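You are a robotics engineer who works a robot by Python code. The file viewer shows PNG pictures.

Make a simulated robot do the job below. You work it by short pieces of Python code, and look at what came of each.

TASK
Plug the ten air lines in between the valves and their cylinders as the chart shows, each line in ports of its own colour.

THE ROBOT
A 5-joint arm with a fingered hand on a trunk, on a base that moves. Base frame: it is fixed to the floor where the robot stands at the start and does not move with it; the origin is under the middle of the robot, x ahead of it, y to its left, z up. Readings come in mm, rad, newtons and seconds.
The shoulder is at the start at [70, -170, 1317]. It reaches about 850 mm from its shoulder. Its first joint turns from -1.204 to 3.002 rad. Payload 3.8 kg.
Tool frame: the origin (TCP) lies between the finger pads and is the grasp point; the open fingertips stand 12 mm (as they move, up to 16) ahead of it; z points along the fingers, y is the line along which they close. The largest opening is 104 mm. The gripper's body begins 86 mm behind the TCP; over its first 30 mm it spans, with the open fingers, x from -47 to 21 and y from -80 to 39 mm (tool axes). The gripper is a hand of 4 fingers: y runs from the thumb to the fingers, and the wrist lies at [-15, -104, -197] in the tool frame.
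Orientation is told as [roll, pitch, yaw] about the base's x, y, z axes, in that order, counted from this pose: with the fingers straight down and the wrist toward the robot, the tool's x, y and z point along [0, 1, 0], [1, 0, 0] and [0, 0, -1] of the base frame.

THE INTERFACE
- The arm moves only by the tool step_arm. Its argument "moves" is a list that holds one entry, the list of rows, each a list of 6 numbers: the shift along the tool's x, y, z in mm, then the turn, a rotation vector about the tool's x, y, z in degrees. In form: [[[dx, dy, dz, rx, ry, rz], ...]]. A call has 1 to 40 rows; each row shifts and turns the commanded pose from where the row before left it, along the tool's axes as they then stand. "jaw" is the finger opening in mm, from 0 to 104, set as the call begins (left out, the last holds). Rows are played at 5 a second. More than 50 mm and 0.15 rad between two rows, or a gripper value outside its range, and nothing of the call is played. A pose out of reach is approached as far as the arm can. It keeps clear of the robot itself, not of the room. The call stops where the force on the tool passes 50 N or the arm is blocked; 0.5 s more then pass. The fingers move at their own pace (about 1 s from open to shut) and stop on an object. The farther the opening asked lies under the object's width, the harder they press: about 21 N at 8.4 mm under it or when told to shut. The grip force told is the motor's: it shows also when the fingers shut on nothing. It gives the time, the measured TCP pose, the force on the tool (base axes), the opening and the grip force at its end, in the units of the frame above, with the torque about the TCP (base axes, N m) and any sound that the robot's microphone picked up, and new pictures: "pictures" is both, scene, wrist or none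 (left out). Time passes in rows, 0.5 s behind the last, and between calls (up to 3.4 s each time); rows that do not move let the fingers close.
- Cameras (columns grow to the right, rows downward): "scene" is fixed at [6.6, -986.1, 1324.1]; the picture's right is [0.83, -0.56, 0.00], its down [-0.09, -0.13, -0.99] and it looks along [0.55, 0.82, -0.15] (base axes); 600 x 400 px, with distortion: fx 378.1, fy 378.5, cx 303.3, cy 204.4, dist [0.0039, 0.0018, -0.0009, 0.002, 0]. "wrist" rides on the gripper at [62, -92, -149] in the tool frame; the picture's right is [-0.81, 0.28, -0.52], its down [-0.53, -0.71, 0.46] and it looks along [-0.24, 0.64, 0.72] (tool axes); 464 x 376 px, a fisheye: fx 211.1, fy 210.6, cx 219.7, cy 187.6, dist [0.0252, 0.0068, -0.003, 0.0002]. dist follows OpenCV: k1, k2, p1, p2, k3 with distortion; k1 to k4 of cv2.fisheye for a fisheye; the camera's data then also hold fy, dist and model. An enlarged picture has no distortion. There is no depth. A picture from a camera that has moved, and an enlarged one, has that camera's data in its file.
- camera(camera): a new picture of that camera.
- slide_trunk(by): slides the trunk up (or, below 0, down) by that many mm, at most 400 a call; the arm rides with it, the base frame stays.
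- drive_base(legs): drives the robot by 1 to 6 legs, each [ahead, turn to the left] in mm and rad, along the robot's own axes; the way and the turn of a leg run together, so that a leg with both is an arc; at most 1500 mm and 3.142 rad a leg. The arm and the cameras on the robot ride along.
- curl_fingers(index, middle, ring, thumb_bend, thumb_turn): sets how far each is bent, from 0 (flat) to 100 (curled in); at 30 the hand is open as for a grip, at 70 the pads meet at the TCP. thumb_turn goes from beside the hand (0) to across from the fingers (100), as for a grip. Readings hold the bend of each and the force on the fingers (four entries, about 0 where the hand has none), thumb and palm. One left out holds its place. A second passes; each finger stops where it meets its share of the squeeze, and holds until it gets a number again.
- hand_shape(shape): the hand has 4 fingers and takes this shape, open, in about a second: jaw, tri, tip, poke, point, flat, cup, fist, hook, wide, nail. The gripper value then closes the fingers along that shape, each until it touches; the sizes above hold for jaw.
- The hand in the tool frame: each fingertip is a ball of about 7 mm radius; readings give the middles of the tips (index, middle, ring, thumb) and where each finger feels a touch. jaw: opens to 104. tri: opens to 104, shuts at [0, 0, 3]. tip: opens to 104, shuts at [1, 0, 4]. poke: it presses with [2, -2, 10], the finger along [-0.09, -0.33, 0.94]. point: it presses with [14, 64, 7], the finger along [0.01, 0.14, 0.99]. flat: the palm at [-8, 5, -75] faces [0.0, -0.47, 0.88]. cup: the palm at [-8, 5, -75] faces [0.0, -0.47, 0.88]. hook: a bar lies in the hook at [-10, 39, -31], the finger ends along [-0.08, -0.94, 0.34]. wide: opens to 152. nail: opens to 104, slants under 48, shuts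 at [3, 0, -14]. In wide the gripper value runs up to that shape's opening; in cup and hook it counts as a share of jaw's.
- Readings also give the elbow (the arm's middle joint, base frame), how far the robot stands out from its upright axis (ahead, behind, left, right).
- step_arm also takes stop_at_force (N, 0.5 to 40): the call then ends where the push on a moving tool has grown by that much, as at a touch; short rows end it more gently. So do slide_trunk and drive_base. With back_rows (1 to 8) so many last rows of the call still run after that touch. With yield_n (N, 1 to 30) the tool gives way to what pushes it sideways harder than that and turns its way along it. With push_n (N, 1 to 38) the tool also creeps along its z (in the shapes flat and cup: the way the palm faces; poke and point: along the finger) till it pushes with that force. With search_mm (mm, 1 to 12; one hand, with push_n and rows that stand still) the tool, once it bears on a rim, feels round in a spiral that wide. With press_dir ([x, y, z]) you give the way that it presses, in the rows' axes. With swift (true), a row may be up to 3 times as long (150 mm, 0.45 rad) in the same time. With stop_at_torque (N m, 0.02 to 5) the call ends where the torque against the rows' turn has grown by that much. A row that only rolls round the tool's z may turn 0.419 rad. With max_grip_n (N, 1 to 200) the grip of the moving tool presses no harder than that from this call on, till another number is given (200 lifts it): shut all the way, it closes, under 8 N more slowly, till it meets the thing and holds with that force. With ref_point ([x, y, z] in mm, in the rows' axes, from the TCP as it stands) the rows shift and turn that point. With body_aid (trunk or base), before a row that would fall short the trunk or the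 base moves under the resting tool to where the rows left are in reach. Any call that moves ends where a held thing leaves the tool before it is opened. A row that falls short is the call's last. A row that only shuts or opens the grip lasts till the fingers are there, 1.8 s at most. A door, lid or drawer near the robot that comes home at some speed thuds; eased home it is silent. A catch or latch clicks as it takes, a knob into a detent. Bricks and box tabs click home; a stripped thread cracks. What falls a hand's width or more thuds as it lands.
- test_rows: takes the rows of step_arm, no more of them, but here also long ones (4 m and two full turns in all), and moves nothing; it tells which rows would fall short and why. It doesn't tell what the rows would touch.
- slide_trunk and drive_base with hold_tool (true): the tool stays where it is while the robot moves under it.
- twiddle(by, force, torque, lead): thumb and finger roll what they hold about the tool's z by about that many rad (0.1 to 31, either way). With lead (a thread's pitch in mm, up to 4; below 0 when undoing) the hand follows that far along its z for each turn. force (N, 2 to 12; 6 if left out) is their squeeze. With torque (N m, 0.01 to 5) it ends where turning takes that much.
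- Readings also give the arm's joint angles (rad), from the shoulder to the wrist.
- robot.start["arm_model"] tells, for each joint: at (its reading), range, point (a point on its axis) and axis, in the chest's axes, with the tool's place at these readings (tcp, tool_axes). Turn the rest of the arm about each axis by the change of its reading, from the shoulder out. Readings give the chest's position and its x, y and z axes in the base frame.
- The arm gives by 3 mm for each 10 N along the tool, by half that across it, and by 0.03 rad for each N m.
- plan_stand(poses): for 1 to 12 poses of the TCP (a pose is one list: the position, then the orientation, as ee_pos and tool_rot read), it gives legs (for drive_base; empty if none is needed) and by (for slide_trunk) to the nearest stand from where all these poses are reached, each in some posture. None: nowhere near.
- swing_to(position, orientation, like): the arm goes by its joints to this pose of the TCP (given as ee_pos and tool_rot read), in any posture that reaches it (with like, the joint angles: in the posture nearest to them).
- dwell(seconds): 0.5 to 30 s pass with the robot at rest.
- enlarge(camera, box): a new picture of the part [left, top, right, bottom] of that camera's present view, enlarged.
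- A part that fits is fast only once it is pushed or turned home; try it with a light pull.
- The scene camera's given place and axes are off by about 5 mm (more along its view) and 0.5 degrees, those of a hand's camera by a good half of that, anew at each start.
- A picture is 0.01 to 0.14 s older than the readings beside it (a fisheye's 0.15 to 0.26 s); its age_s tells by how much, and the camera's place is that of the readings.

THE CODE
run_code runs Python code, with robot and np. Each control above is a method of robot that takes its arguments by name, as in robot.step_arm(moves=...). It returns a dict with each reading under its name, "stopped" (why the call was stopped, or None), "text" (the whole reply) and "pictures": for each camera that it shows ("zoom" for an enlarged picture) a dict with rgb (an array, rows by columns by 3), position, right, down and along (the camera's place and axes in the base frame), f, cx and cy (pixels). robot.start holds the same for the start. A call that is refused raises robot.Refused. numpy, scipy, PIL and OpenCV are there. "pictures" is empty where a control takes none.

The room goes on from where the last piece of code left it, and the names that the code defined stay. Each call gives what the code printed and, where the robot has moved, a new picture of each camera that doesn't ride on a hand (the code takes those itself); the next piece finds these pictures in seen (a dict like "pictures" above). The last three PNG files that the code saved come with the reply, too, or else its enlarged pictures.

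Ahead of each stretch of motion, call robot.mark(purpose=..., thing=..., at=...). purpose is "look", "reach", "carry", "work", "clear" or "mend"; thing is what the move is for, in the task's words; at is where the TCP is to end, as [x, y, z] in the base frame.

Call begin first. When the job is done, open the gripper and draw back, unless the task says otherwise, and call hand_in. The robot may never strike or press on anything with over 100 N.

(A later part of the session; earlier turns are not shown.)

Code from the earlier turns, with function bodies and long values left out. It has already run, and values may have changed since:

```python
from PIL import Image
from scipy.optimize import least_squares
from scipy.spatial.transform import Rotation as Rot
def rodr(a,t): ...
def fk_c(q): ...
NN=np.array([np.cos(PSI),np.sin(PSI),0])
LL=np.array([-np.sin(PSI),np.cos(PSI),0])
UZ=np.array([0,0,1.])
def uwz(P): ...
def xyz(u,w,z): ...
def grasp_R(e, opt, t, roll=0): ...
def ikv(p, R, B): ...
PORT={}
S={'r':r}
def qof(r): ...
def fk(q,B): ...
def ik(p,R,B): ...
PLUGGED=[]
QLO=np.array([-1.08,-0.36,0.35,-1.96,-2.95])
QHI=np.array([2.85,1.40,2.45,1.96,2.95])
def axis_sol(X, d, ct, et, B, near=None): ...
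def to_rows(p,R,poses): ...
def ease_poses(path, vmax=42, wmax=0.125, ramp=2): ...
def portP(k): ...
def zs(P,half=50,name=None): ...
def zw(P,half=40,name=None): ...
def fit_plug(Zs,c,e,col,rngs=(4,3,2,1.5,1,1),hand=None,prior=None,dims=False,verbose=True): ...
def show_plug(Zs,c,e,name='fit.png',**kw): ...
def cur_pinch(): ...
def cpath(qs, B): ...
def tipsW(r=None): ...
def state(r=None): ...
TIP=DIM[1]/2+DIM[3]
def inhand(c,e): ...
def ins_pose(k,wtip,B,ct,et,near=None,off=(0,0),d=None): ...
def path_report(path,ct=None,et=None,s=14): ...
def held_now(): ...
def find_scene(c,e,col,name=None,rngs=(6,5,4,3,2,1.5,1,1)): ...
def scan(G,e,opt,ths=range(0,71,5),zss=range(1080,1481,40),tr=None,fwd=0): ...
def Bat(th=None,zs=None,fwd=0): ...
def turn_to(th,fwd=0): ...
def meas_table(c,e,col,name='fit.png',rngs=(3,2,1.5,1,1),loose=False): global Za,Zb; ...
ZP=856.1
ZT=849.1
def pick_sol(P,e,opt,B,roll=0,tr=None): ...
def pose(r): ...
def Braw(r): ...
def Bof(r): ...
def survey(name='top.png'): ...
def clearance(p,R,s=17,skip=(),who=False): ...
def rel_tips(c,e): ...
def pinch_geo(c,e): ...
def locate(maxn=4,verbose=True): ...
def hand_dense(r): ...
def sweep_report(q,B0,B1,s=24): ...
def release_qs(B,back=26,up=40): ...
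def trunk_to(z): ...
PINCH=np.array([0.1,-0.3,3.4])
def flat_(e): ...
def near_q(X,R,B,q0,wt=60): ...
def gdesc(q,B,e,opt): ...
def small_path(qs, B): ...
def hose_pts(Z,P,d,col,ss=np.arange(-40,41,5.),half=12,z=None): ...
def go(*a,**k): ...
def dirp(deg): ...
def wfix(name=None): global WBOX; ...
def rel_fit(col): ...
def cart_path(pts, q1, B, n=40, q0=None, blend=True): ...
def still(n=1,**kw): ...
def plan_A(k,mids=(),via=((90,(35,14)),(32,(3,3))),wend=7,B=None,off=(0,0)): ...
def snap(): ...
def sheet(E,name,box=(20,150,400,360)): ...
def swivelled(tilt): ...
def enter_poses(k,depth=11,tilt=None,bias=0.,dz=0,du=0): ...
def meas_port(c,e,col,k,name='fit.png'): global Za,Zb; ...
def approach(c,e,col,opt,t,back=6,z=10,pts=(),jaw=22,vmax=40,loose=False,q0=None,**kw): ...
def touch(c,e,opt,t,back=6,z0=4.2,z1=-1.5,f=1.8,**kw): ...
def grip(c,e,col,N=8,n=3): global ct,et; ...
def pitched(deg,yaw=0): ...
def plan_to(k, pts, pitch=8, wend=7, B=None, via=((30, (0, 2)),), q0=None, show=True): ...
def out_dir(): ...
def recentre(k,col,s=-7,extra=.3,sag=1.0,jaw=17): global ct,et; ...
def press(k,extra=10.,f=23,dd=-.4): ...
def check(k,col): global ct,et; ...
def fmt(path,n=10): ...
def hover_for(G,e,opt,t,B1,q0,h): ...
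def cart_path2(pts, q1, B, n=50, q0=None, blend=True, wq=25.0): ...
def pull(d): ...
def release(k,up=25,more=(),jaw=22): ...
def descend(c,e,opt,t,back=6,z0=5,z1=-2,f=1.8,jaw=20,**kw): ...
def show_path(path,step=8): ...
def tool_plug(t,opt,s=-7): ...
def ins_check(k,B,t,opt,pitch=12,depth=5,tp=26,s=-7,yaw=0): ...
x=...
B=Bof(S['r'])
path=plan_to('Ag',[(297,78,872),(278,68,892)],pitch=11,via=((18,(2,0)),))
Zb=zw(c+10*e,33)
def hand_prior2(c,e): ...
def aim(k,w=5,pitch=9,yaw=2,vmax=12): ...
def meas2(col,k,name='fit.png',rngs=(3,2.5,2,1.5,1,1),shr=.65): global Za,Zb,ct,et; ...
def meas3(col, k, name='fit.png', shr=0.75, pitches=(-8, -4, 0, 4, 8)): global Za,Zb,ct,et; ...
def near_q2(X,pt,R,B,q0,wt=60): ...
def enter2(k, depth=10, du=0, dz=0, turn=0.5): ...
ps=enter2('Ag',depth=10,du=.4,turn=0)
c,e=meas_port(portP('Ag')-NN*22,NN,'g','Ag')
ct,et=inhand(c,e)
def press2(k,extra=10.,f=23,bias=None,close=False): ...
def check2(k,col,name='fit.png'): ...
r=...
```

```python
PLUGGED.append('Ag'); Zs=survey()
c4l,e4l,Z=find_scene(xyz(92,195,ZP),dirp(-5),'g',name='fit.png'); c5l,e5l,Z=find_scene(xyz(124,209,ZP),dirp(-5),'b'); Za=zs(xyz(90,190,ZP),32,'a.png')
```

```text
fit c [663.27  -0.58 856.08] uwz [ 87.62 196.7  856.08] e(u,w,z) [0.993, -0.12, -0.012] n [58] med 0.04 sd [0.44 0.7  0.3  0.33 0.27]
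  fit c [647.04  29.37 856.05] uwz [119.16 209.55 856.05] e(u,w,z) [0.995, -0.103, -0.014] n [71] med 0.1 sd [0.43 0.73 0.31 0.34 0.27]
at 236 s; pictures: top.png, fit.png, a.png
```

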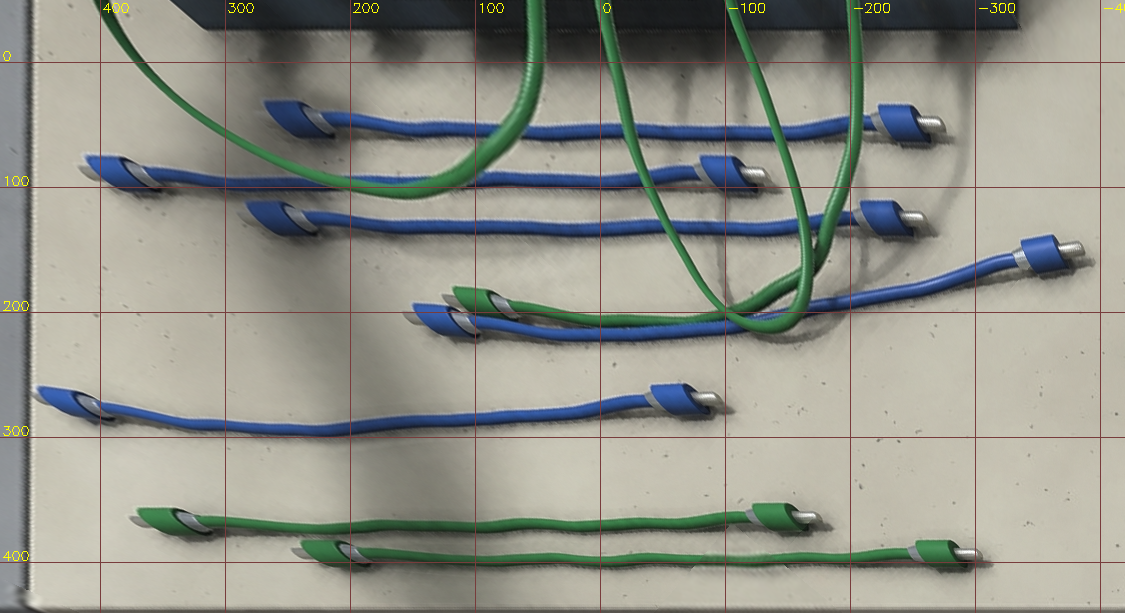

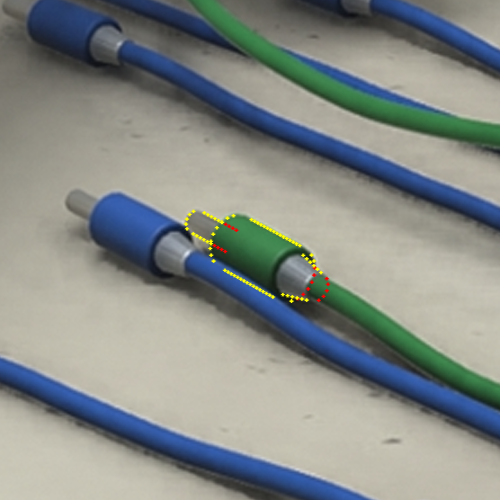

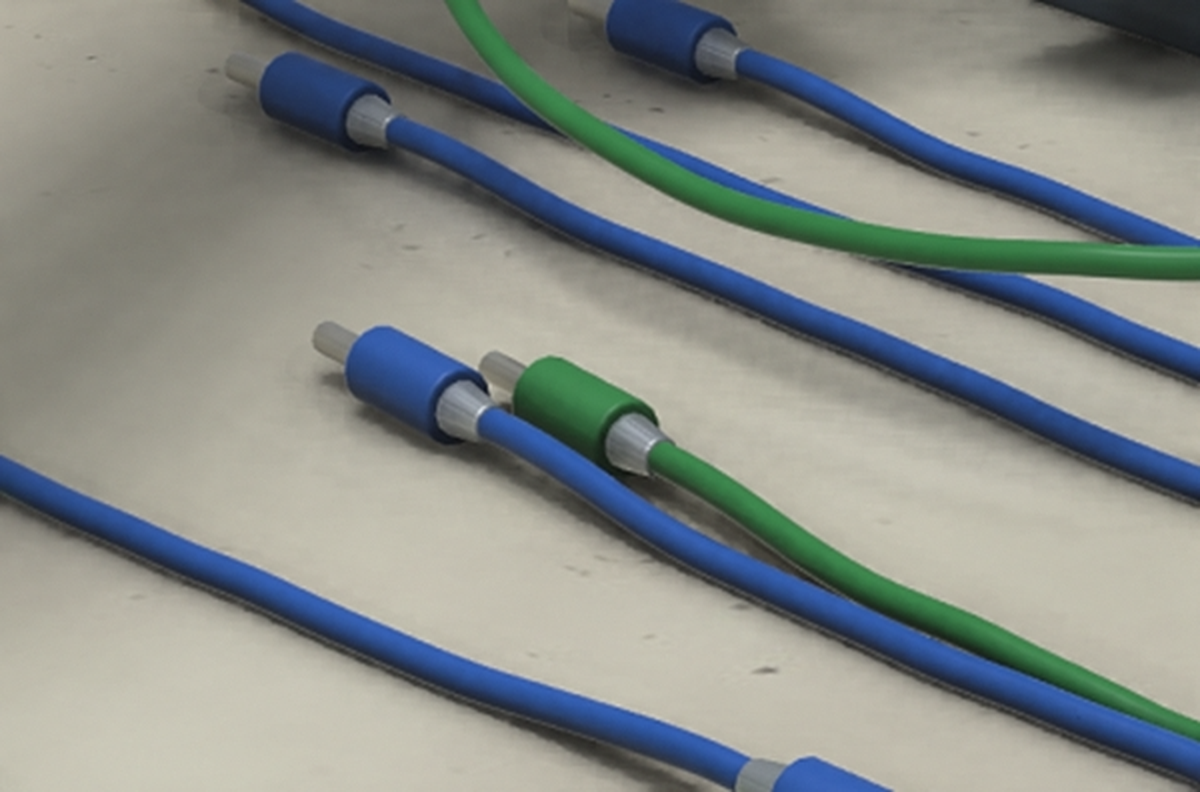

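```python
def search2(G,e,opt,k,tr=(2,10),ths=range(20,90,2),zss=range(1100,1460,20),top=10,pitch=12,tp=20,yaw=-5,fwd=0,minclr=2):
    B0=Braw(S['r']); ts=np.radians(np.arange(tr[0],tr[1]+.1,1)); TH=np.radians(np.array(list(ths)+[np.degrees(B0[2])])); Zs=np.array(list(zss)+[B0[3]],float); out=[]
    Rs=np.array([grasp_R(e,opt,t) for t in ts]); ps=G-Rs@PINCH; bx,by=B0[0]+fwd*np.cos(B0[2]),B0[1]+fwd*np.sin(B0[2])
    q,g,ok,ez=ikv(ps[None,None],Rs[None,None],(bx,by,TH[:,None,None],Zs[None,:,None])); ok=ok&(q[...,1]<1.3)&(q[...,0]>-.98)&(q[...,3]>-1.85)&(q[...,2]>.5)
    m=(g[...,1:]*g[...,:-1]<=0)&ok[...,1:]&(abs(g[...,1:]-g[...,:-1])<.1)
    for i,j,l in zip(*np.nonzero(m)):
        cost=(abs(TH[i]-B0[2])>.01)*1.5+abs(TH[i]-B0[2])*2+(abs(Zs[j]-B0[3])>1)*1+abs(Zs[j]-B0[3])/100
        out.append((cost,np.degrees(TH[i]),Zs[j],np.degrees(ts[l+1]),q[i,j,l+1],np.array([bx,by,TH[i],Zs[j]])))
    out.sort(key=lambda x:x[0]); n=0; print(len(out),'pick stands')
    for cost,th,z,t,q,B in out[:150]:
        s=''
        if k:
            good=True
            for tt,d,w in ((t,pitched(pitch,yaw),35),(t,pitched(pitch,yaw),0),(tp,pitched(0,yaw*.5),-20)):
                a,b=tool_plug(tt,opt); x=axis_sol(xyz(PORT[k][0],w,PORT[k][1]),d,a+b*TIP,b,B); x.sort(key=lambda y:y[1][3])
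                if not x or x[0][1][2]<.48 or x[0][1][3]<-1.92 or B[3]+fk_c(x[0][1])[2][2][2]<955: good=False; break
                ci=clearance(x[0][2],x[0][3],10,skip=(k,))
                if min(ci)<minclr: good=False; break
                if w<=0: s+=f' | roll {np.degrees(x[0][0]):.0f} q {x[0][1]} clr {np.round(ci).astype(int)}'
            if not good: continue
        print(f'cost {cost:.1f} th {th:.0f} zs {z:.0f} t {t:.0f} q {q}{s}'); n+=1
        if n>=top: break
ef=flat_(e4l); G=c4l-6*ef-7*np.cross(UZ,ef)
search2(G+UZ,ef,1,'3g',minclr=-30)
```

```text
80 pick stands
at 236 s; pictures: none, as the robot has not moved
```

```python
search2(G+UZ,ef,1,None,top=12)
def ins_scan(k,t,opt,pitch=12,yaw=-5,tp=20,ths=range(20,76,5),zss=range(1140,1421,40),fwd=0):
    print('      ',' '.join(f'{z:>13d}' for z in zss))
    for th in ths:
        row=[]
        for z in zss:
            B=Bat(th,z,fwd); o=[]
            for tt,d,w in ((t,pitched(pitch,yaw),35),(t,pitched(pitch,yaw),0),(tp,pitched(0,yaw*.5),-20)):
                a,b=tool_plug(tt,opt); x=axis_sol(xyz(PORT[k][0],w,PORT[k][1]),d,a+b*TIP,b,B); x.sort(key=lambda y:y[1][3])
                if not x or x[0][1][2]<.45 or x[0][1][3]<-1.92 or B[3]+fk_c(x[0][1])[2][2][2]<955: o=None; break
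                o.append((x[0],min(clearance(x[0][2],x[0][3],10,skip=(k,)))))
            row.append('.' if o is None else f'r{np.degrees(o[2][0][0]):.0f} e{o[2][0][1][2]:.1f} c{min(o[1][1],o[2][1]):.0f}')
        if any(x!='.' for x in row): print(f'th {th:3d}',' '.join(f'{x:>13s}' for x in row))
ins_scan('3g',6,1,ths=range(35,71,5))
```

```text
80 pick stands
cost 2.9 th 28 zs 1300 t 3 q [ 0.27  0.27  1.63 -1.31  0.53]
cost 2.9 th 28 zs 1300 t 3 q [ 0.27  0.27  1.63 -1.31  0.53]
cost 2.9 th 26 zs 1300 t 5 q [ 0.29  0.24  1.61 -1.28  0.5 ]
cost 3.0 th 26 zs 1300 t 5 q [ 0.29  0.24  1.61 -1.28  0.5 ]
cost 3.0 th 24 zs 1300 t 6 q [ 0.31  0.2   1.59 -1.27  0.47]
cost 3.0 th 24 zs 1300 t 6 q [ 0.31  0.2   1.59 -1.27  0.47]
cost 3.1 th 22 zs 1300 t 7 q [ 0.33  0.16  1.57 -1.25  0.44]
cost 3.1 th 22 zs 1300 t 7 q [ 0.33  0.16  1.57 -1.26  0.44]
cost 3.2 th 20 zs 1300 t 8 q [ 0.34  0.12  1.54 -1.24  0.41]
cost 3.2 th 20 zs 1300 t 8 q [ 0.34  0.12  1.54 -1.24  0.41]
cost 3.4 th 70 zs 1380 t 10 q [-0.97  1.23  1.58 -0.59  2.36]
cost 3.7 th 72 zs 1400 t 9 q [-0.91  1.13  1.51 -0.57  2.25]
                1140          1180          1220          1260          1300          1340          1380          1420
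th  35             .   r23 e0.9 c6   r23 e0.8 c6   r23 e0.7 c6   r24 e0.6 c6             .             .             .
th  40             .             .   r18 e0.9 c9   r18 e0.8 c9   r19 e0.7 c8   r21 e0.5 c7             .             .
th  45             .             .  r13 e1.0 c10  r13 e0.9 c10  r14 e0.8 c10  r16 e0.6 c10             .             .
th  50             .             .             .    r7 e0.9 c6    r8 e0.8 c7   r10 e0.7 c7             .             .
th  55             .             .             .   r1 e0.9 c10    r3 e0.8 c8    r5 e0.7 c6             .             .
th  60             .             .             .  r-6 e0.9 c10  r-4 e0.8 c10  r-1 e0.7 c10             .             .
th  65             .             .             . r-13 e0.9 c-2  r-10 e0.8 c5  r-7 e0.6 c10             .             .
th  70             .             .             .             . r-17 e0.7 c-10             .             .             .
at 236 s; pictures: none, as the robot has not moved
```

```python
scan(G+UZ,ef,1,ths=range(25,76,5),zss=range(1220,1421,20),tr=(-15,20))
```

```text
opt 1 zs:  1220  1240  1260  1280  1300  1320  1340  1360  1380  1400  1420
th  25        .     .     .     5     5     6     6     7     7     7     8
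th  30        .     .     0     1     2     2     3     4     4     5     6
th  35        .     .    -4    -3    -2    -1     0     1     2     3     4
th  40        .   -10    -9    -8    -6    -5    -4    -3    -1     0     1
th  45        .     .   -14   -13   -12   -10    -8    -7    -5    -4    -2
th  50        .     .     .     .     .     .   -14   -12   -10    -8    -5
th  55        .     .     .     .     .     .     .     .     .   -12   -10
th  60        .     .     .     .     .     .    19     .     .     .     .
th  65        .     .     .     .     .     .     .    14    16    18    19
th  70        .     .     .     .     .     .     .     .    10    11    12
th  75        .     .     .     .     .     .     .     .     .     7     7
at 236 s; pictures: none, as the robot has not moved
```

```python
def transit(G,e,opt,t,th,zt=None,h=32,pts=(),q0=None,rel=True,jaw=20,thing='air line',up=25,doit=True):
    # let go (if rel), go to the hover posture for the new stand, then trunk and base
    B0=Bof(S['r']); Br=Braw(S['r']); dz=0 if zt is None else zt-Br[3]; B1=Bat(th,B0[3]+dz)
    if q0 is None:
        s=pick_sol(G+UZ,e,opt,B1,tr=(t-9,t+9)); s.sort(key=lambda x:abs(np.degrees(x[0])-t)); q0=s[0][1]
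    qp,qh=hover_for(G,e,opt,t,B1,q0,h); path=[]; qs=qof(S['r'])
    if rel: qr=release_qs(B0,up=up); path=cpath(qr,B0); qs=qr[-1]
    Bm=B0.copy()
    if dz>8: Bm[3]+=dz
    path2=cart_path2([xyz(*x) for x in pts],qh,Bm,q0=qs,blend=not rel and dz<=8); fmt(path2,6); path_report(path2,s=jaw); sweep_report(qh,Bm,B1)
    if not doit: return
    if rel:
        robot.mark(purpose='clear',thing='plug of the air line',at=[float(x) for x in path[-1][0]])
        go([pose(S['r'])]+ease_poses(path,vmax=30),jaw=jaw,max_grip_n=200)
    robot.mark(purpose='reach',thing=thing,at=[float(x) for x in G])
    if dz>8: trunk_to(zt)
    B=Bof(S['r']); qp,qh=hover_for(G,e,opt,t,Bat(th,B[3]+(dz if dz<-8 else 0)),qp,h)
    go(ease_poses(cart_path2([xyz(*x) for x in pts],qh,B),vmax=60,wmax=.2),swift=True,jaw=jaw)
    if abs(np.radians(th)-Br[2])>.012: turn_to(th)
    if dz<-8: trunk_to(zt)
    locate()
transit(G,ef,1,-3,36,pts=[(330,150,950)],doit=False)
```

```text
pick [ 0.19  0.43  1.69 -1.39  0.64] {'yaw': -0.0, 'roll': 0.0, 't': -3.5} hover [ 0.22  0.45  1.76 -1.49  0.64] {'yaw': -0.5, 'roll': 0.5, 't': -4.3}
    [[261, 54, 971], [286, 91, 966], [312, 126, 957], [338, 159, 947], [364, 191, 932], [391, 220, 913], [419, 249, 891], [422, 252, 888]]
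min clr wall 45 table 46 plugs 57
sweep clr [147.  47.  99.] from [422. 252. 891.] to [ 81. 190. 891.]
at 236 s; pictures: none, as the robot has not moved
```

```python
def transit(G,e,opt,t,th,zt=None,h=32,pts=(),q0=None,rel=True,jaw=20,thing='air line',up=25,doit=True):
    B0=Bof(S['r']); Br=Braw(S['r']); dz=0 if zt is None else zt-Br[3]; B1=Bat(th,B0[3]+dz); P_=[xyz(*x) for x in pts]
    if q0 is None:
        s=pick_sol(G+UZ,e,opt,B1,tr=(t-9,t+9)); s.sort(key=lambda x:abs(np.degrees(x[0])-t)); q0=s[0][1]
    qp,qh=hover_for(G,e,opt,t,B1,q0,h); path=[]; qs=qof(S['r'])
    if rel: qr=release_qs(B0,up=up); path=cpath(qr,B0); qs=qr[-1]
    Bm=B0.copy()
    if dz>8: Bm[3]+=dz
    path2=cart_path2(P_,qh,Bm,q0=qs,blend=not rel and dz<=8); fmt(path2,6); path_report(path2,s=jaw); sweep_report(qh,Bm,B1); print('   Q',cart_path2.Q.min(0),cart_path2.Q.max(0))
    if not doit: return
    if rel: robot.mark(purpose='clear',thing='plug of the air line',at=[float(x) for x in path[-1][0]])
    else: robot.mark(purpose='reach',thing=thing,at=[float(x) for x in G])
    if dz>8:
        if rel: go([pose(S['r'])]+ease_poses(path,vmax=30),jaw=jaw,max_grip_n=200)
        robot.mark(purpose='reach',thing=thing,at=[float(x) for x in G]); trunk_to(zt)
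        B=Bof(S['r']); qp,qh=hover_for(G,e,opt,t,Bat(th),qp,h); go(ease_poses(cart_path2(P_,qh,B),vmax=60,wmax=.2),swift=True,jaw=jaw)
    else:
        go([pose(S['r'])]*(1 if rel else 0)+ease_poses(path+path2,vmax=55,wmax=.2,ramp=3),swift=True,jaw=jaw,max_grip_n=200)
        robot.mark(purpose='reach',thing=thing,at=[float(x) for x in G])
    if abs(np.radians(th)-Br[2])>.012: turn_to(th)
    if dz<-8: trunk_to(zt)
    locate()
transit(G,ef,1,-3,36,h=36,pts=[(330,150,950)],thing='green air line from Clamp D')
c,e=meas_table(c4l,e4l,'g'); print(rel_tips(c,e).round(1))
for Z in (Za,Zb):
    o_,P_,d2,a_=hose_pts(Z,xyz(70,215,ZT+3),LL,'b',np.arange(-21,22,7.),half=12,z=ZT+6); print([np.round(uwz(P_+d2*s+a_*x)[:2],1).tolist() for s,x,w in o_])
```

```text
pick [ 0.19  0.43  1.69 -1.39  0.64] {'yaw': -0.0, 'roll': 0.0, 't': -3.5} hover [ 0.22  0.45  1.77 -1.5   0.63] {'yaw': -0.6, 'roll': 0.6, 't': -4.4}
    [[261, 54, 971], [286, 91, 965], [311, 126, 957], [337, 159, 947], [364, 190, 933], [391, 220, 915], [419, 249, 895], [422, 252, 892]]
min clr wall 45 table 51 plugs 57
sweep clr [147.  51.  99.] from [422. 252. 895.] to [ 81. 190. 895.]
   Q [ 0.22  0.45  1.06 -1.96  0.63] [ 0.66  0.75  1.77 -1.5   2.4 ]
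t 240.9 stop: None uwz [423.62 255.14 894.74] F(u,w,z) [ 0.54 -0.56 -0.5 ] w 21.3 gf 0.0 q [ 0.22  0.44  1.77 -1.51  0.64] zs 1300.5 {}
   err(u,w,z) [ 1.23  3.34 -0.74] deg [-0.23  0.45 -0.19] 17 rows
t 242.9 stop: None uwz [ 89.99 192.68 895.31] F(u,w,z) [ 0.3  -0.03 -0.2 ] w 21.3 gf 0.0 q [ 0.22  0.44  1.77 -1.51  0.63] zs 1300.5 {}
   B [30.189, -14.128, 0.639, 1299.843]
   locate ['1b', 'Bb', '1g', 'Bg'] corr(u,w,z) [-4.37  1.26 -0.2 ] res 0.09 read- [0.9 3.8 2. ] fk- [-0.   2.8  1.1]
  fit c [663.12  -1.02 856.04] uwz [ 87.2  196.89 856.04] e(u,w,z) [0.995, -0.096, -0.001] n [61, 58] med 0.05 sd [0.08 0.1  0.09 0.24 0.27]
[[ -1.3 -20.1  34.7]
 [ -2.3  15.4  35.7]]
[[49.0, 216.9], [70.0, 212.4], [77.0, 211.4], [84.0, 210.4], [91.0, 209.6]]
[[49.0, 215.7], [56.0, 215.2], [63.0, 214.3], [70.0, 213.5], [77.0, 212.7], [84.0, 212.0], [91.0, 211.5]]
at 243 s; pictures: scene, fit.png
```

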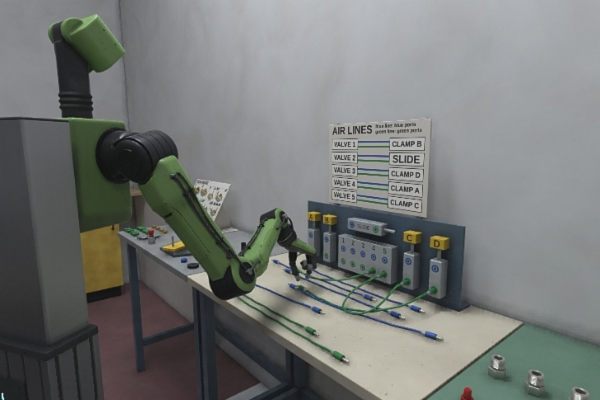

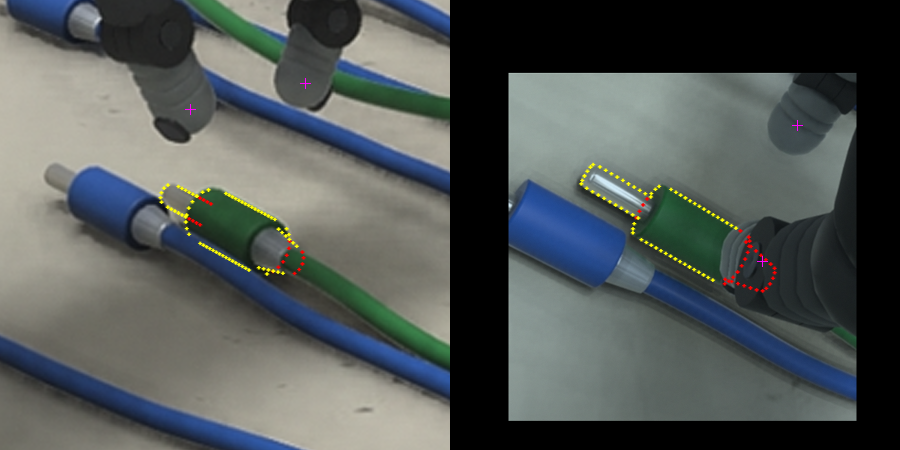

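```python
e=flat_(e); a_=np.cross(UZ,e); cs=c-9.2*a_
r=descend(cs,e,1,-3,back=6,z0=4,z1=-3,f=2.5); c,e=meas_table(c-5*a_,e,'g',rngs=(5,4,3,2,1.5,1,1)); print(rel_tips(c,e).round(1))
```

```text
[ 0.2   0.43  1.67 -1.38  0.62] {'yaw': -0.1, 'roll': 0.0, 't': -4.4}
t 245.0 stop: stopped in row 8: the force on the tool changed by as much as was asked; the commanded pose now lies on the row's line, as far along as the tool got uwz [ 82.88 187.65 868.13] F(u,w,z) [-0.2  -0.88  0.1 ] w 18.4 gf 0.1 q [ 0.2   0.44  1.69 -1.41  0.62] zs 1300.5 {}
   err(u,w,z) [ 2.42 -0.34 11.69] deg [-0.27 -0.3  -0.21] 17 rows
   tips [0.8, 17.3, 4.2] [-0.2, -18.1, 3.0] ff [0.0, 0.0, 0.0, 0.0, 0.0, 0.0] bend [61.0, 93.0, 95.0, 63.0, 100.0] touch None T [-0.01, 0.01, -0.01]
   locate ['1g', '1b', 'Bb', 'Bg'] corr(u,w,z) [-0.71 -0.29  0.01] res 0.08 read- [0.2 2.3 0.9] fk- [-0.3  0.2  1.5]
   tips [[-3.7, -17.9, 7.8], [-4.4, 17.5, 9.0]]
  fit c [666.93  -0.72 855.36] uwz [ 87.08 193.07 855.36] e(u,w,z) [0.984, -0.153, -0.089] n [34, 50] med 0.09 sd [0.17 0.13 0.24 0.5  0.74]
[[ -3.3 -23.5   8.2]
 [ -6.2  11.8   9.1]]
at 245 s; pictures: scene, fit.png
```

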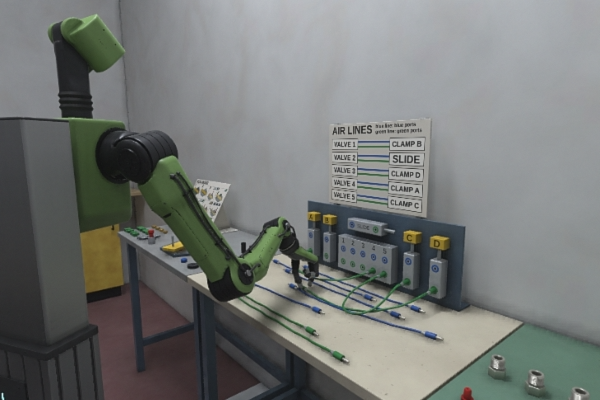

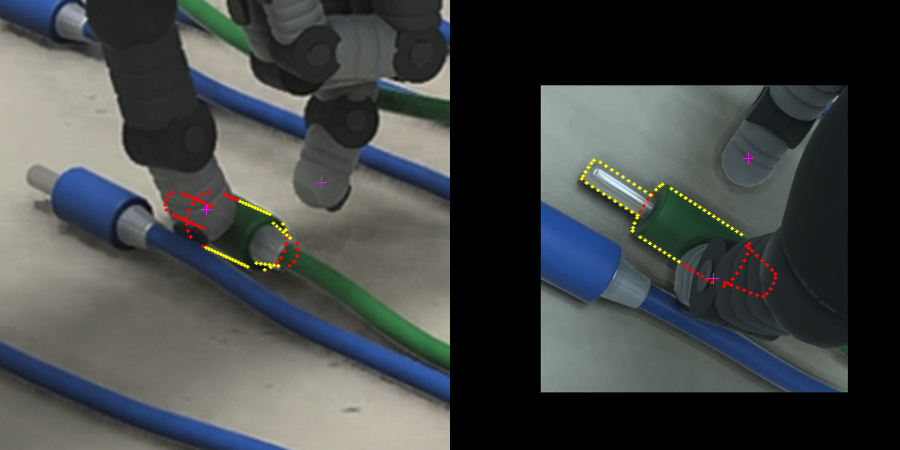

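```python
cs=cs+1.0*a_; e=flat_(e4l)
r=descend(cs,e,1,-3,back=7,z0=3.5,z1=-3,f=2.5,jaw=20); c,e=meas_table(c,e,'g',rngs=(4,3,2,1.5,1,1)); print(rel_tips(c,e).round(1))
```

```text
[ 0.19  0.44  1.68 -1.39  0.65] {'yaw': -0.1, 'roll': 0.0, 't': -4.0}
t 247.3 stop: stopped in row 8: the force on the tool changed by as much as was asked; the commanded pose now lies on the row's line, as far along as the tool got uwz [ 80.36 190.18 860.3 ] F(u,w,z) [ 0.54 -0.56  0.3 ] w 21.5 gf 0.1 q [ 0.19  0.44  1.68 -1.4   0.65] zs 1300.5 {}
   err(u,w,z) [0.81 0.93 3.66] deg [-0.27  0.16  0.12] 11 rows
   tips [0.8, 17.3, 4.2] [0.5, -17.8, 2.3] ff [0.6, 0.0, 0.1, 0.0, 0.1, 0.0] bend [61.0, 93.0, 95.0, 61.0, 100.0] touch [[3.4, 18.0, 12.8], None, None, None] T [0.04, -0.02, -0.01]
   locate ['1g', '1b', 'Bg', '2g'] corr(u,w,z) [-1.54 -0.49  1.43] res 0.05 read- [0.5 1.5 1.4] fk- [0.5 0.6 1.5]
   tips [[-7.3, -17.2, 1.4], [-7.5, 17.9, 3.5]]
  fit c [668.08  -0.76 855.99] uwz [ 86.91 191.93 855.99] e(u,w,z) [0.994, -0.109, 0.007] n [33, 59] med 0.04 sd [0.12 0.12 0.14 0.39 0.47]
[[ -7.6 -20.3   1.5]
 [ -7.4  14.8   3.6]]
at 248 s; pictures: scene, fit.png
```

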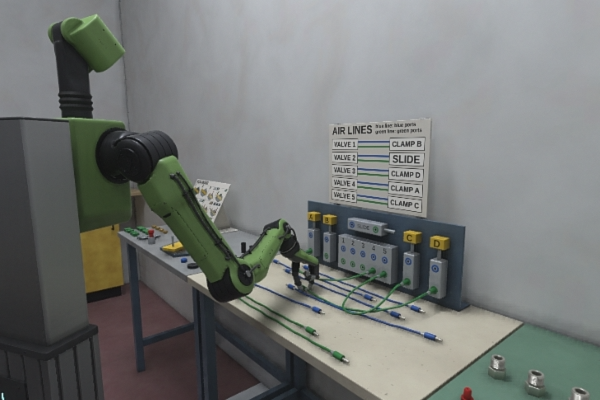

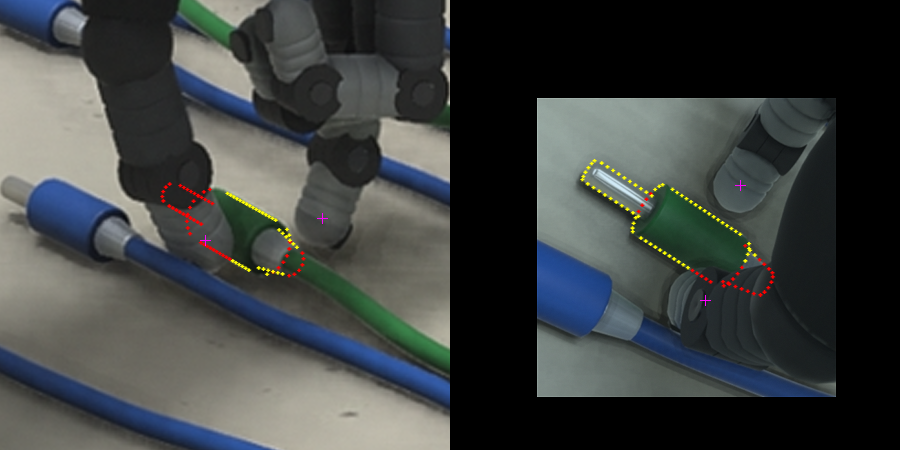

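```python
def level_close(c,e,opt,col,dr=None,n=4):
    # roll the hand so both tips stand equally low, while the fingers shut
    global ct,et
    B=Bof(S['r']); p,R=pose(S['r']); tw=tipsW(); dz=tw[1][2]-tw[0][2]; dz=np.clip(dz*.7,-1.6,1.6) if dr is None else dr; ef=flat_(e); a=dz/np.linalg.norm(tw[0]-tw[1])
    Rr=rodr(ef,a); Rr=Rr if (Rr@R)[2,1]*np.sign(a)>R[2,1]*np.sign(a) else rodr(ef,-a); Rt=Rr@R; X=cur_pinch()-abs(dz)/2*UZ; b=np.cross(UZ,ef)
    def res(q):
        p2,R2=fk(q,B); v=np.degrees(Rot.from_matrix(R2@Rt.T).as_rotvec()); return np.r_[(p2+R2@PINCH-X)*30,3*(v@ef),1*v[2],.7*(v@b)]
    q=least_squares(res,qof(S['r'])).x; print('   level',round(dz,2),gdesc(q,B,ef,opt))
    r=go(small_path([q],B)*n,jaw=0,max_grip_n=200); state(); locate()
    p,R=pose(r); ct,et=inhand(c,e); ft=np.array(r['fingertips']); ct[1]=(ft[0,1]+ft[3,1])/2+.3; et[1]=0; et/=np.linalg.norm(et)
    c,e=meas_table(*held_now(),col); ct,et=inhand(c,e); print('   s,y,d',np.round(pinch_geo(c,e),1),'et',et,rel_tips(c,e).round(1).tolist()); return c,e
c,e=level_close(c,e,1,'g')
```

```text
level 1.45 {'yaw': -0.2, 'roll': 2.0, 't': -2.9}
t 248.9 stop: None uwz [ 81.61 189.09 863.51] F(u,w,z) [0.51 0.04 3.8 ] w 5.3 gf 21.1 q [ 0.16  0.45  1.7  -1.34  0.67] zs 1300.2 {}
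   err(u,w,z) [ 2.97 -0.82  2.47] deg [ 0.08 -0.23  0.06] 4 rows
   tips [0.9, 9.6, 3.5] [0.6, -12.1, 3.3] ff [20.4, 0.0, 0.1, 0.0, 21.3, 0.0] bend [67.0, 96.0, 99.0, 68.0, 100.0] touch [[0.8, 6.1, 4.6], None, None, [-0.5, -7.4, 4.9]] T [0.01, -0.02, -0.04]
   locate ['1g', '1b', 'Bg', 'Bb'] corr(u,w,z) [-2.33  0.28 -1.33] res 0.09 read- [0.6 2.3 1.3] fk- [0.6 2.  0.6]
  fit c [670.72  -0.9  855.68] uwz [ 86.49 189.32 855.68] e(u,w,z) [0.997, -0.07, 0.008] n [20, 47] med 0.08 sd [0.23 0.14 0.24 0.59 0.65]
   s,y,d [-6.6  0.7  3. ] et [ 1.   -0.04 -0.06] [[-6.9, -10.0, 3.3], [-6.3, 11.7, 2.7]]
at 249 s; pictures: scene, fit.png
```

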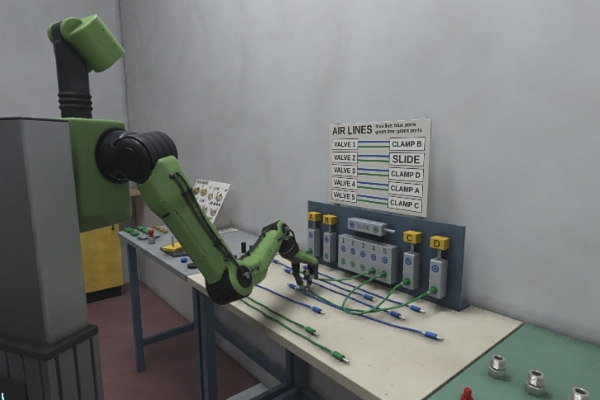

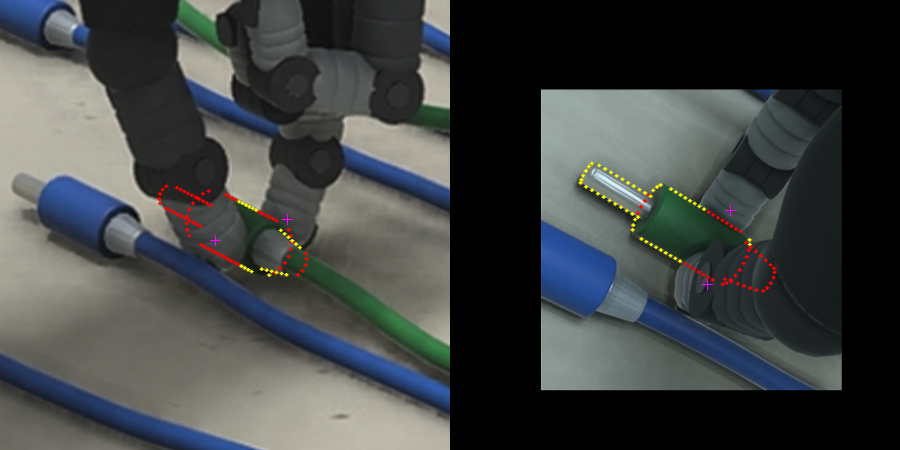

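```python
def wrist_d(col,tilt=None,sd=.02):
    c,e=held_now(); Z=zw(c+6*e,36); R=pose(S['r'])[1]; t0=et[2] if tilt is None else np.sin(np.radians(tilt))
    pr=lambda c,e: np.array([(pinch_geo(c,e)[1]-0.4)/.1,((R.T@e)[2]-t0)/sd])
    c,e=fit_plug([Z],c,e,col,hand=hand_dense(S['r']),rngs=(3,2,1.5,1,1),prior=pr,verbose=False); print('   wrist s,y,d',np.round(pinch_geo(c,e),2),'et',inhand(c,e)[1]); return c,e
c1,e1=wrist_d('g')
Za=zs(c,12); Image.fromarray(Za['rgb']).resize((1200,800),Image.LANCZOS).save('a.png')
```

```text
wrist s,y,d [-6.8   0.41  2.63] et [ 1.   -0.04 -0.06]
at 249 s; pictures: a.png
```

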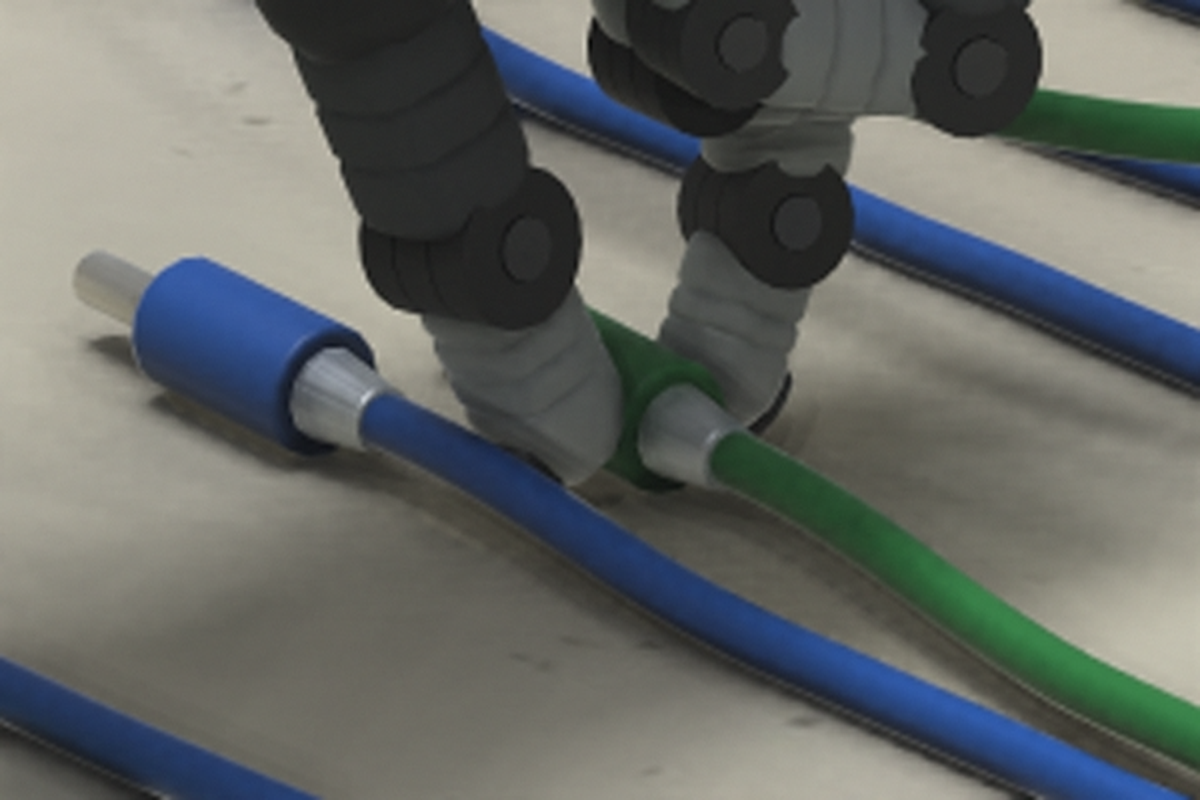

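```python
r=still(5,jaw=15,push_n=4); locate(); print(rel_tips(c,e).round(1))
r=still(4,jaw=0,push_n=4); locate(); ct,et=inhand(c,e); c1,e1=wrist_d('g'); ct,et=inhand(c1,e1); print(rel_tips(c,e).round(1)); Za=zs(c,12); Image.fromarray(Za['rgb']).resize((1200,800),Image.LANCZOS).save('a.png')
```

```text
t 250.6 stop: None uwz [ 80.68 189.83 861.7 ] F(u,w,z) [-0.16 -1.49  4.1 ] w 14.8 gf 0.0 q [ 0.16  0.45  1.7  -1.34  0.67] zs 1300.2 {}
   tips [0.6, 15.0, 4.6] [0.4, -16.3, 3.2] ff [0.0, 0.0, 0.0, 0.0, 3.7, 0.0] bend [63.0, 96.0, 99.0, 63.0, 100.0] touch [None, None, None, [3.8, -20.0, 12.3]] T [0.03, 0.01, 0.04]
   locate ['1g', '1b', 'Bg', 'Bb'] corr(u,w,z) [-0.87 -0.71  0.53] res 0.07 read- [1.5 2.4 0.7] fk- [0.9 1.1 0.4]
[[ -6.9 -15.7   2.5]
 [ -5.8  15.6   2.8]]
t 252.7 stop: None uwz [ 82.37 189.61 860.79] F(u,w,z) [2.12 0.07 3.4 ] w 3.9 gf 21.2 q [ 0.16  0.45  1.7  -1.34  0.67] zs 1300.2 {}
   tips [2.9, 9.0, 3.9] [-2.1, -13.6, 3.6] ff [21.0, 0.1, 0.0, 0.0, 21.2, 0.0] bend [68.0, 100.0, 100.0, 67.0, 100.0] touch [[1.3, 4.9, 5.7], None, None, [-1.3, -8.8, 3.2]] T [0.0, 0.02, -0.01]
   locate ['1g', '1b', 'Bg', 'Bb'] corr(u,w,z) [-1.64 -0.16  1.4 ] res 0.07 read- [1.3 1.8 0.5] fk- [0.8 1.6 0.5]
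   wrist s,y,d [-4.71  0.4   5.01] et [ 0.96 -0.14 -0.23]
[[-3.5 -9.4  2.8]
 [-7.6 13.4  2.6]]
at 253 s; pictures: scene, a.png
```

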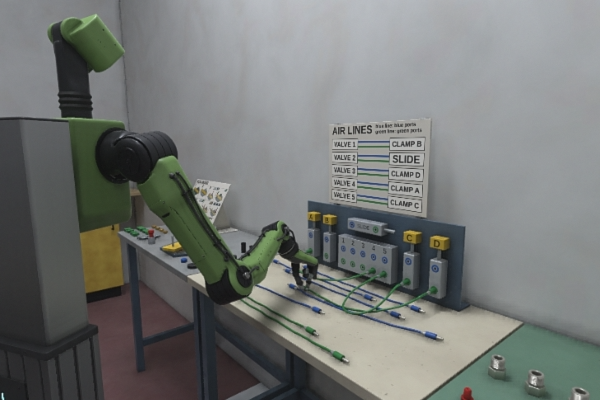

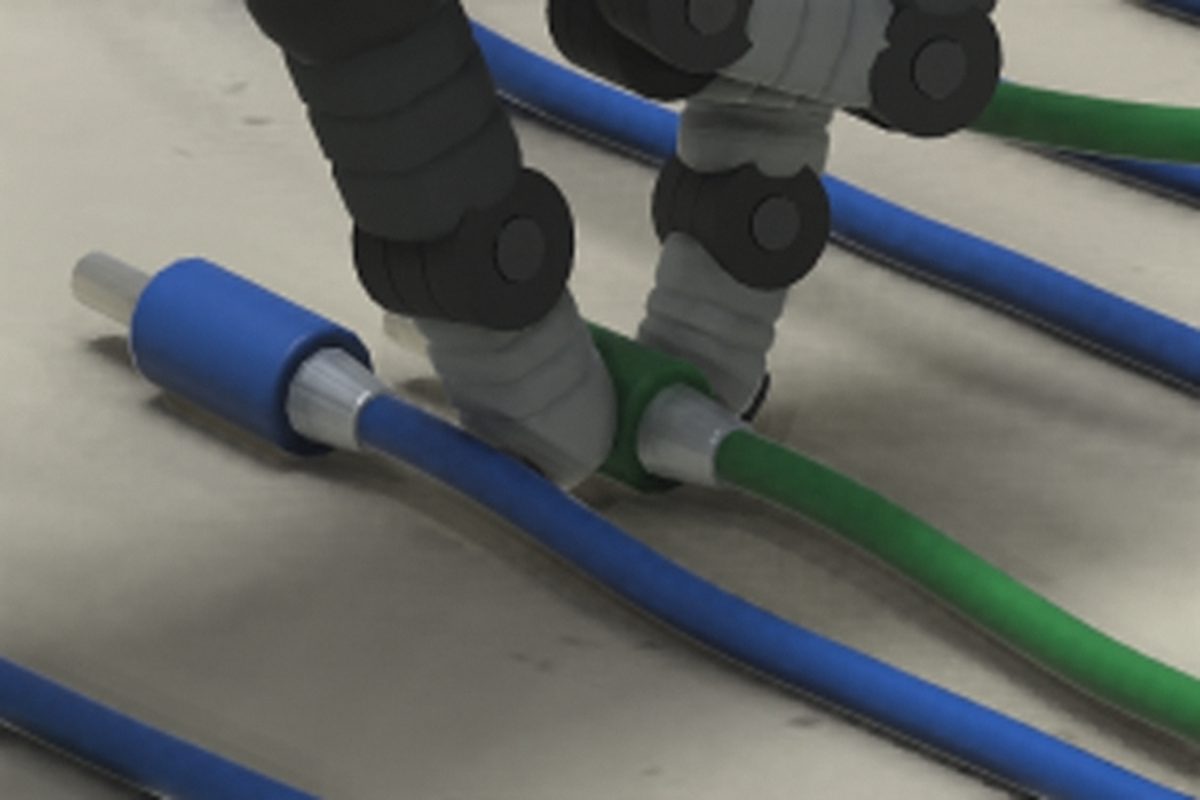

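```python
robot.mark(purpose='carry',thing='green air line to valve 3',at=[float(x) for x in xyz(0,18,906.4)])
c,e=meas_table(c,dirp(2),'g',name='fit0.png'); ct,et=inhand(c,e); print(np.round(pinch_geo(c,e),1),et)
B=Bof(S['r']); Pa=cur_pinch(); q=qof(S['r']); Ra=pose(S['r'])[1]; qs=[]
for z in (3,7,10): q=near_q(Pa+z*UZ,Ra,B,q); qs.append(q)
r=go(small_path(qs,B)); state(); locate(); c,e=meas2('g','3g')
```

```text
fit c [668.38  -0.63 855.97] uwz [ 87.01 191.62 855.97] e(u,w,z) [1.0, 0.026, -0.005] n [27, 47] med 0.02 sd [0.17 0.13 0.19 0.44 0.56]
[-5.9  0.1  2.3] [ 0.99 -0.14 -0.04]
t 253.6 stop: None uwz [ 80.28 188.78 868.78] F(u,w,z) [0.13 0.29 0.2 ] w 3.2 gf 20.9 q [ 0.17  0.46  1.72 -1.37  0.67] zs 1301.3 {}
   err(u,w,z) [-0.35 -0.78 -3.4 ] deg [-0.11  0.12  0.05] 3 rows
   tips [2.2, 7.9, 4.4] [-4.1, -12.4, 2.1] ff [19.7, 0.0, 0.1, 0.0, 19.8, 0.0] bend [68.0, 100.0, 100.0, 67.0, 100.0] touch [[1.3, 4.7, 5.7], None, None, [-2.2, -8.2, 3.8]] T [-0.01, -0.01, 0.0]
   locate ['1g', '1b', 'Bb', 'Bg'] corr(u,w,z) [-1.16  0.58 -0.66] res 0.09 read- [0.6 2.2 2.8] fk- [0.8 2.8 3.6]
  fit c [668.4   -3.37 860.43] uwz [ 84.29 191.89 860.43] e(u,w,z) [0.988, 0.138, 0.067] n [20, 45] med 0.09 sd [0.21 0.13 0.29 0.42 0.45]
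   et [ 0.96 -0.25 -0.13] off-axis 97.9 s,y,d [-5.7  0.6  4.6] TIP both [114.63 196.12 -43.95] wrist only [114.25 194.93 -42.21]
at 254 s; pictures: scene, fit0.png, fit.png
```

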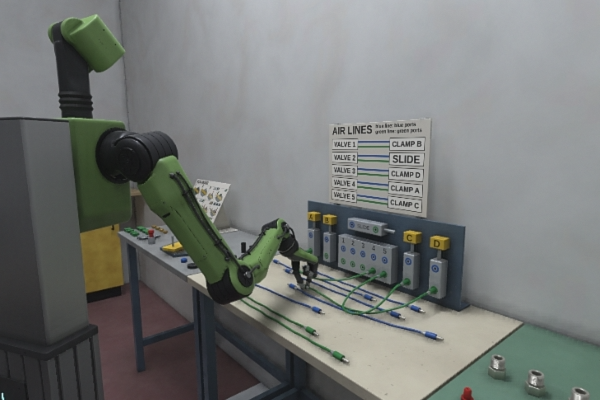

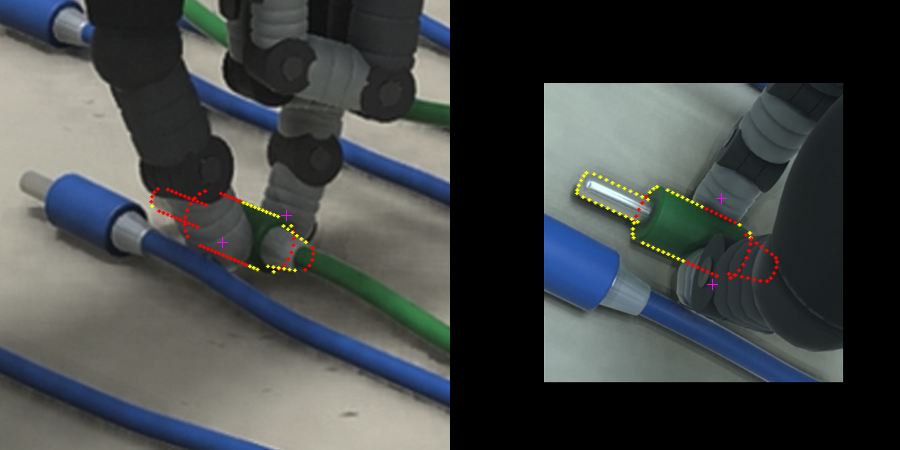

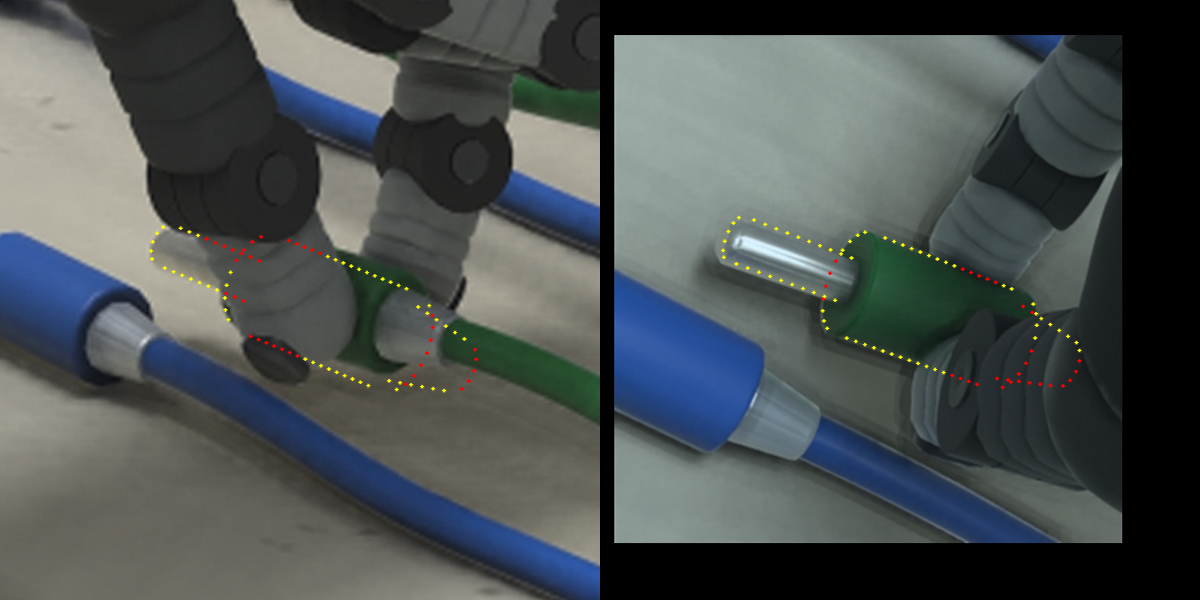

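```python
ct=ct+np.array([0,0,-2.3]); c,e=held_now(); Ch,rh=hand_dense(S['r'])
def hand_prior3(t0,sd=.035):
    def pr(c,e):
        R=pose(S['r'])[1]; return np.array([(pinch_geo(c,e)[1]-0.4)/.4,((R.T@e)[2]-t0)/sd])
    return pr
c,e=fit_plug([Za,Zb],c,e,'g',hand=(Ch,rh*.8),rngs=(3,2,1.5,1,1),prior=hand_prior3(-.05)); ct,et=inhand(c,e); print(et,np.round(pinch_geo(c,e),1)); show_plug([Za,Zb],c,e,name='fit.png',size=450,hand=(Ch,rh*.8),half_mm=40)
def plan_to(k,pts,pitch=8,yaw=0,wend=7,B=None,via=((30,(0,2)),),show=True):
    B=B or Bof(S['r']); d=pitched(pitch,yaw); q1=ins_pose(k,wend,B,ct,et,d=d); qv=[ins_pose(k,w,B,ct,et,off=o,d=d) for w,o in via]
    path=cart_path2([xyz(*x) for x in pts]+[x[2]+x[3]@PINCH for x in qv],q1[1],B,n=60)
    if show: print('   roll',round(np.degrees(q1[0])),q1[1],'hand tilt',round(np.degrees(np.arcsin(q1[3][:,2]@NN)))); path_report(path,ct,et)
    return path
path=plan_to('3g',[(76,186,890),(30,135,912)],pitch=14,yaw=6); show_path(path,10)
B=Bof(S['r']); x=ins_pose('3g',-3,B,ct,et,d=pitched(14,6)); print(x[1],clearance(x[2],x[3],10),clearance(x[2],x[3],10,who=True))
```

```text
fit c [667.4  -2.9 862.4] uwz [ 84.86 192.84 862.4 ] e(u,w,z) [0.993, 0.121, -0.013] n [40, 56] med 0.1 sd [0.19 0.16 0.15 0.37 0.31]
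[ 0.97 -0.23 -0.05] [-6.7 -0.2  2.2]
Traceback (most recent call last):
  File "code184", line 12, in <module>
    path=plan_to('3g',[(76,186,890),(30,135,912)],pitch=14,yaw=6); show_path(path,10)
  File "code184", line 8, in plan_to
    B=B or Bof(S['r']); d=pitched(pitch,yaw); q1=ins_pose(k,wend,B,ct,et,d=d); qv=[ins_pose(k,w,B,ct,et,off=o,d=d) for w,o in via]
                                                 ~~~~~~~~^^^^^^^^^^^^^^^^^^^^
  File "code27", line 6, in ins_pose
    X=xyz(PORT[k][0]+off[0],wtip,PORT[k][1]+off[1]); s=axis_sol(X,d,ct+et*TIP,et,B,near); assert s,'no insertion pose'
                                                                                                 ^
AssertionError: no insertion pose
at 254 s; pictures: fit.png
```

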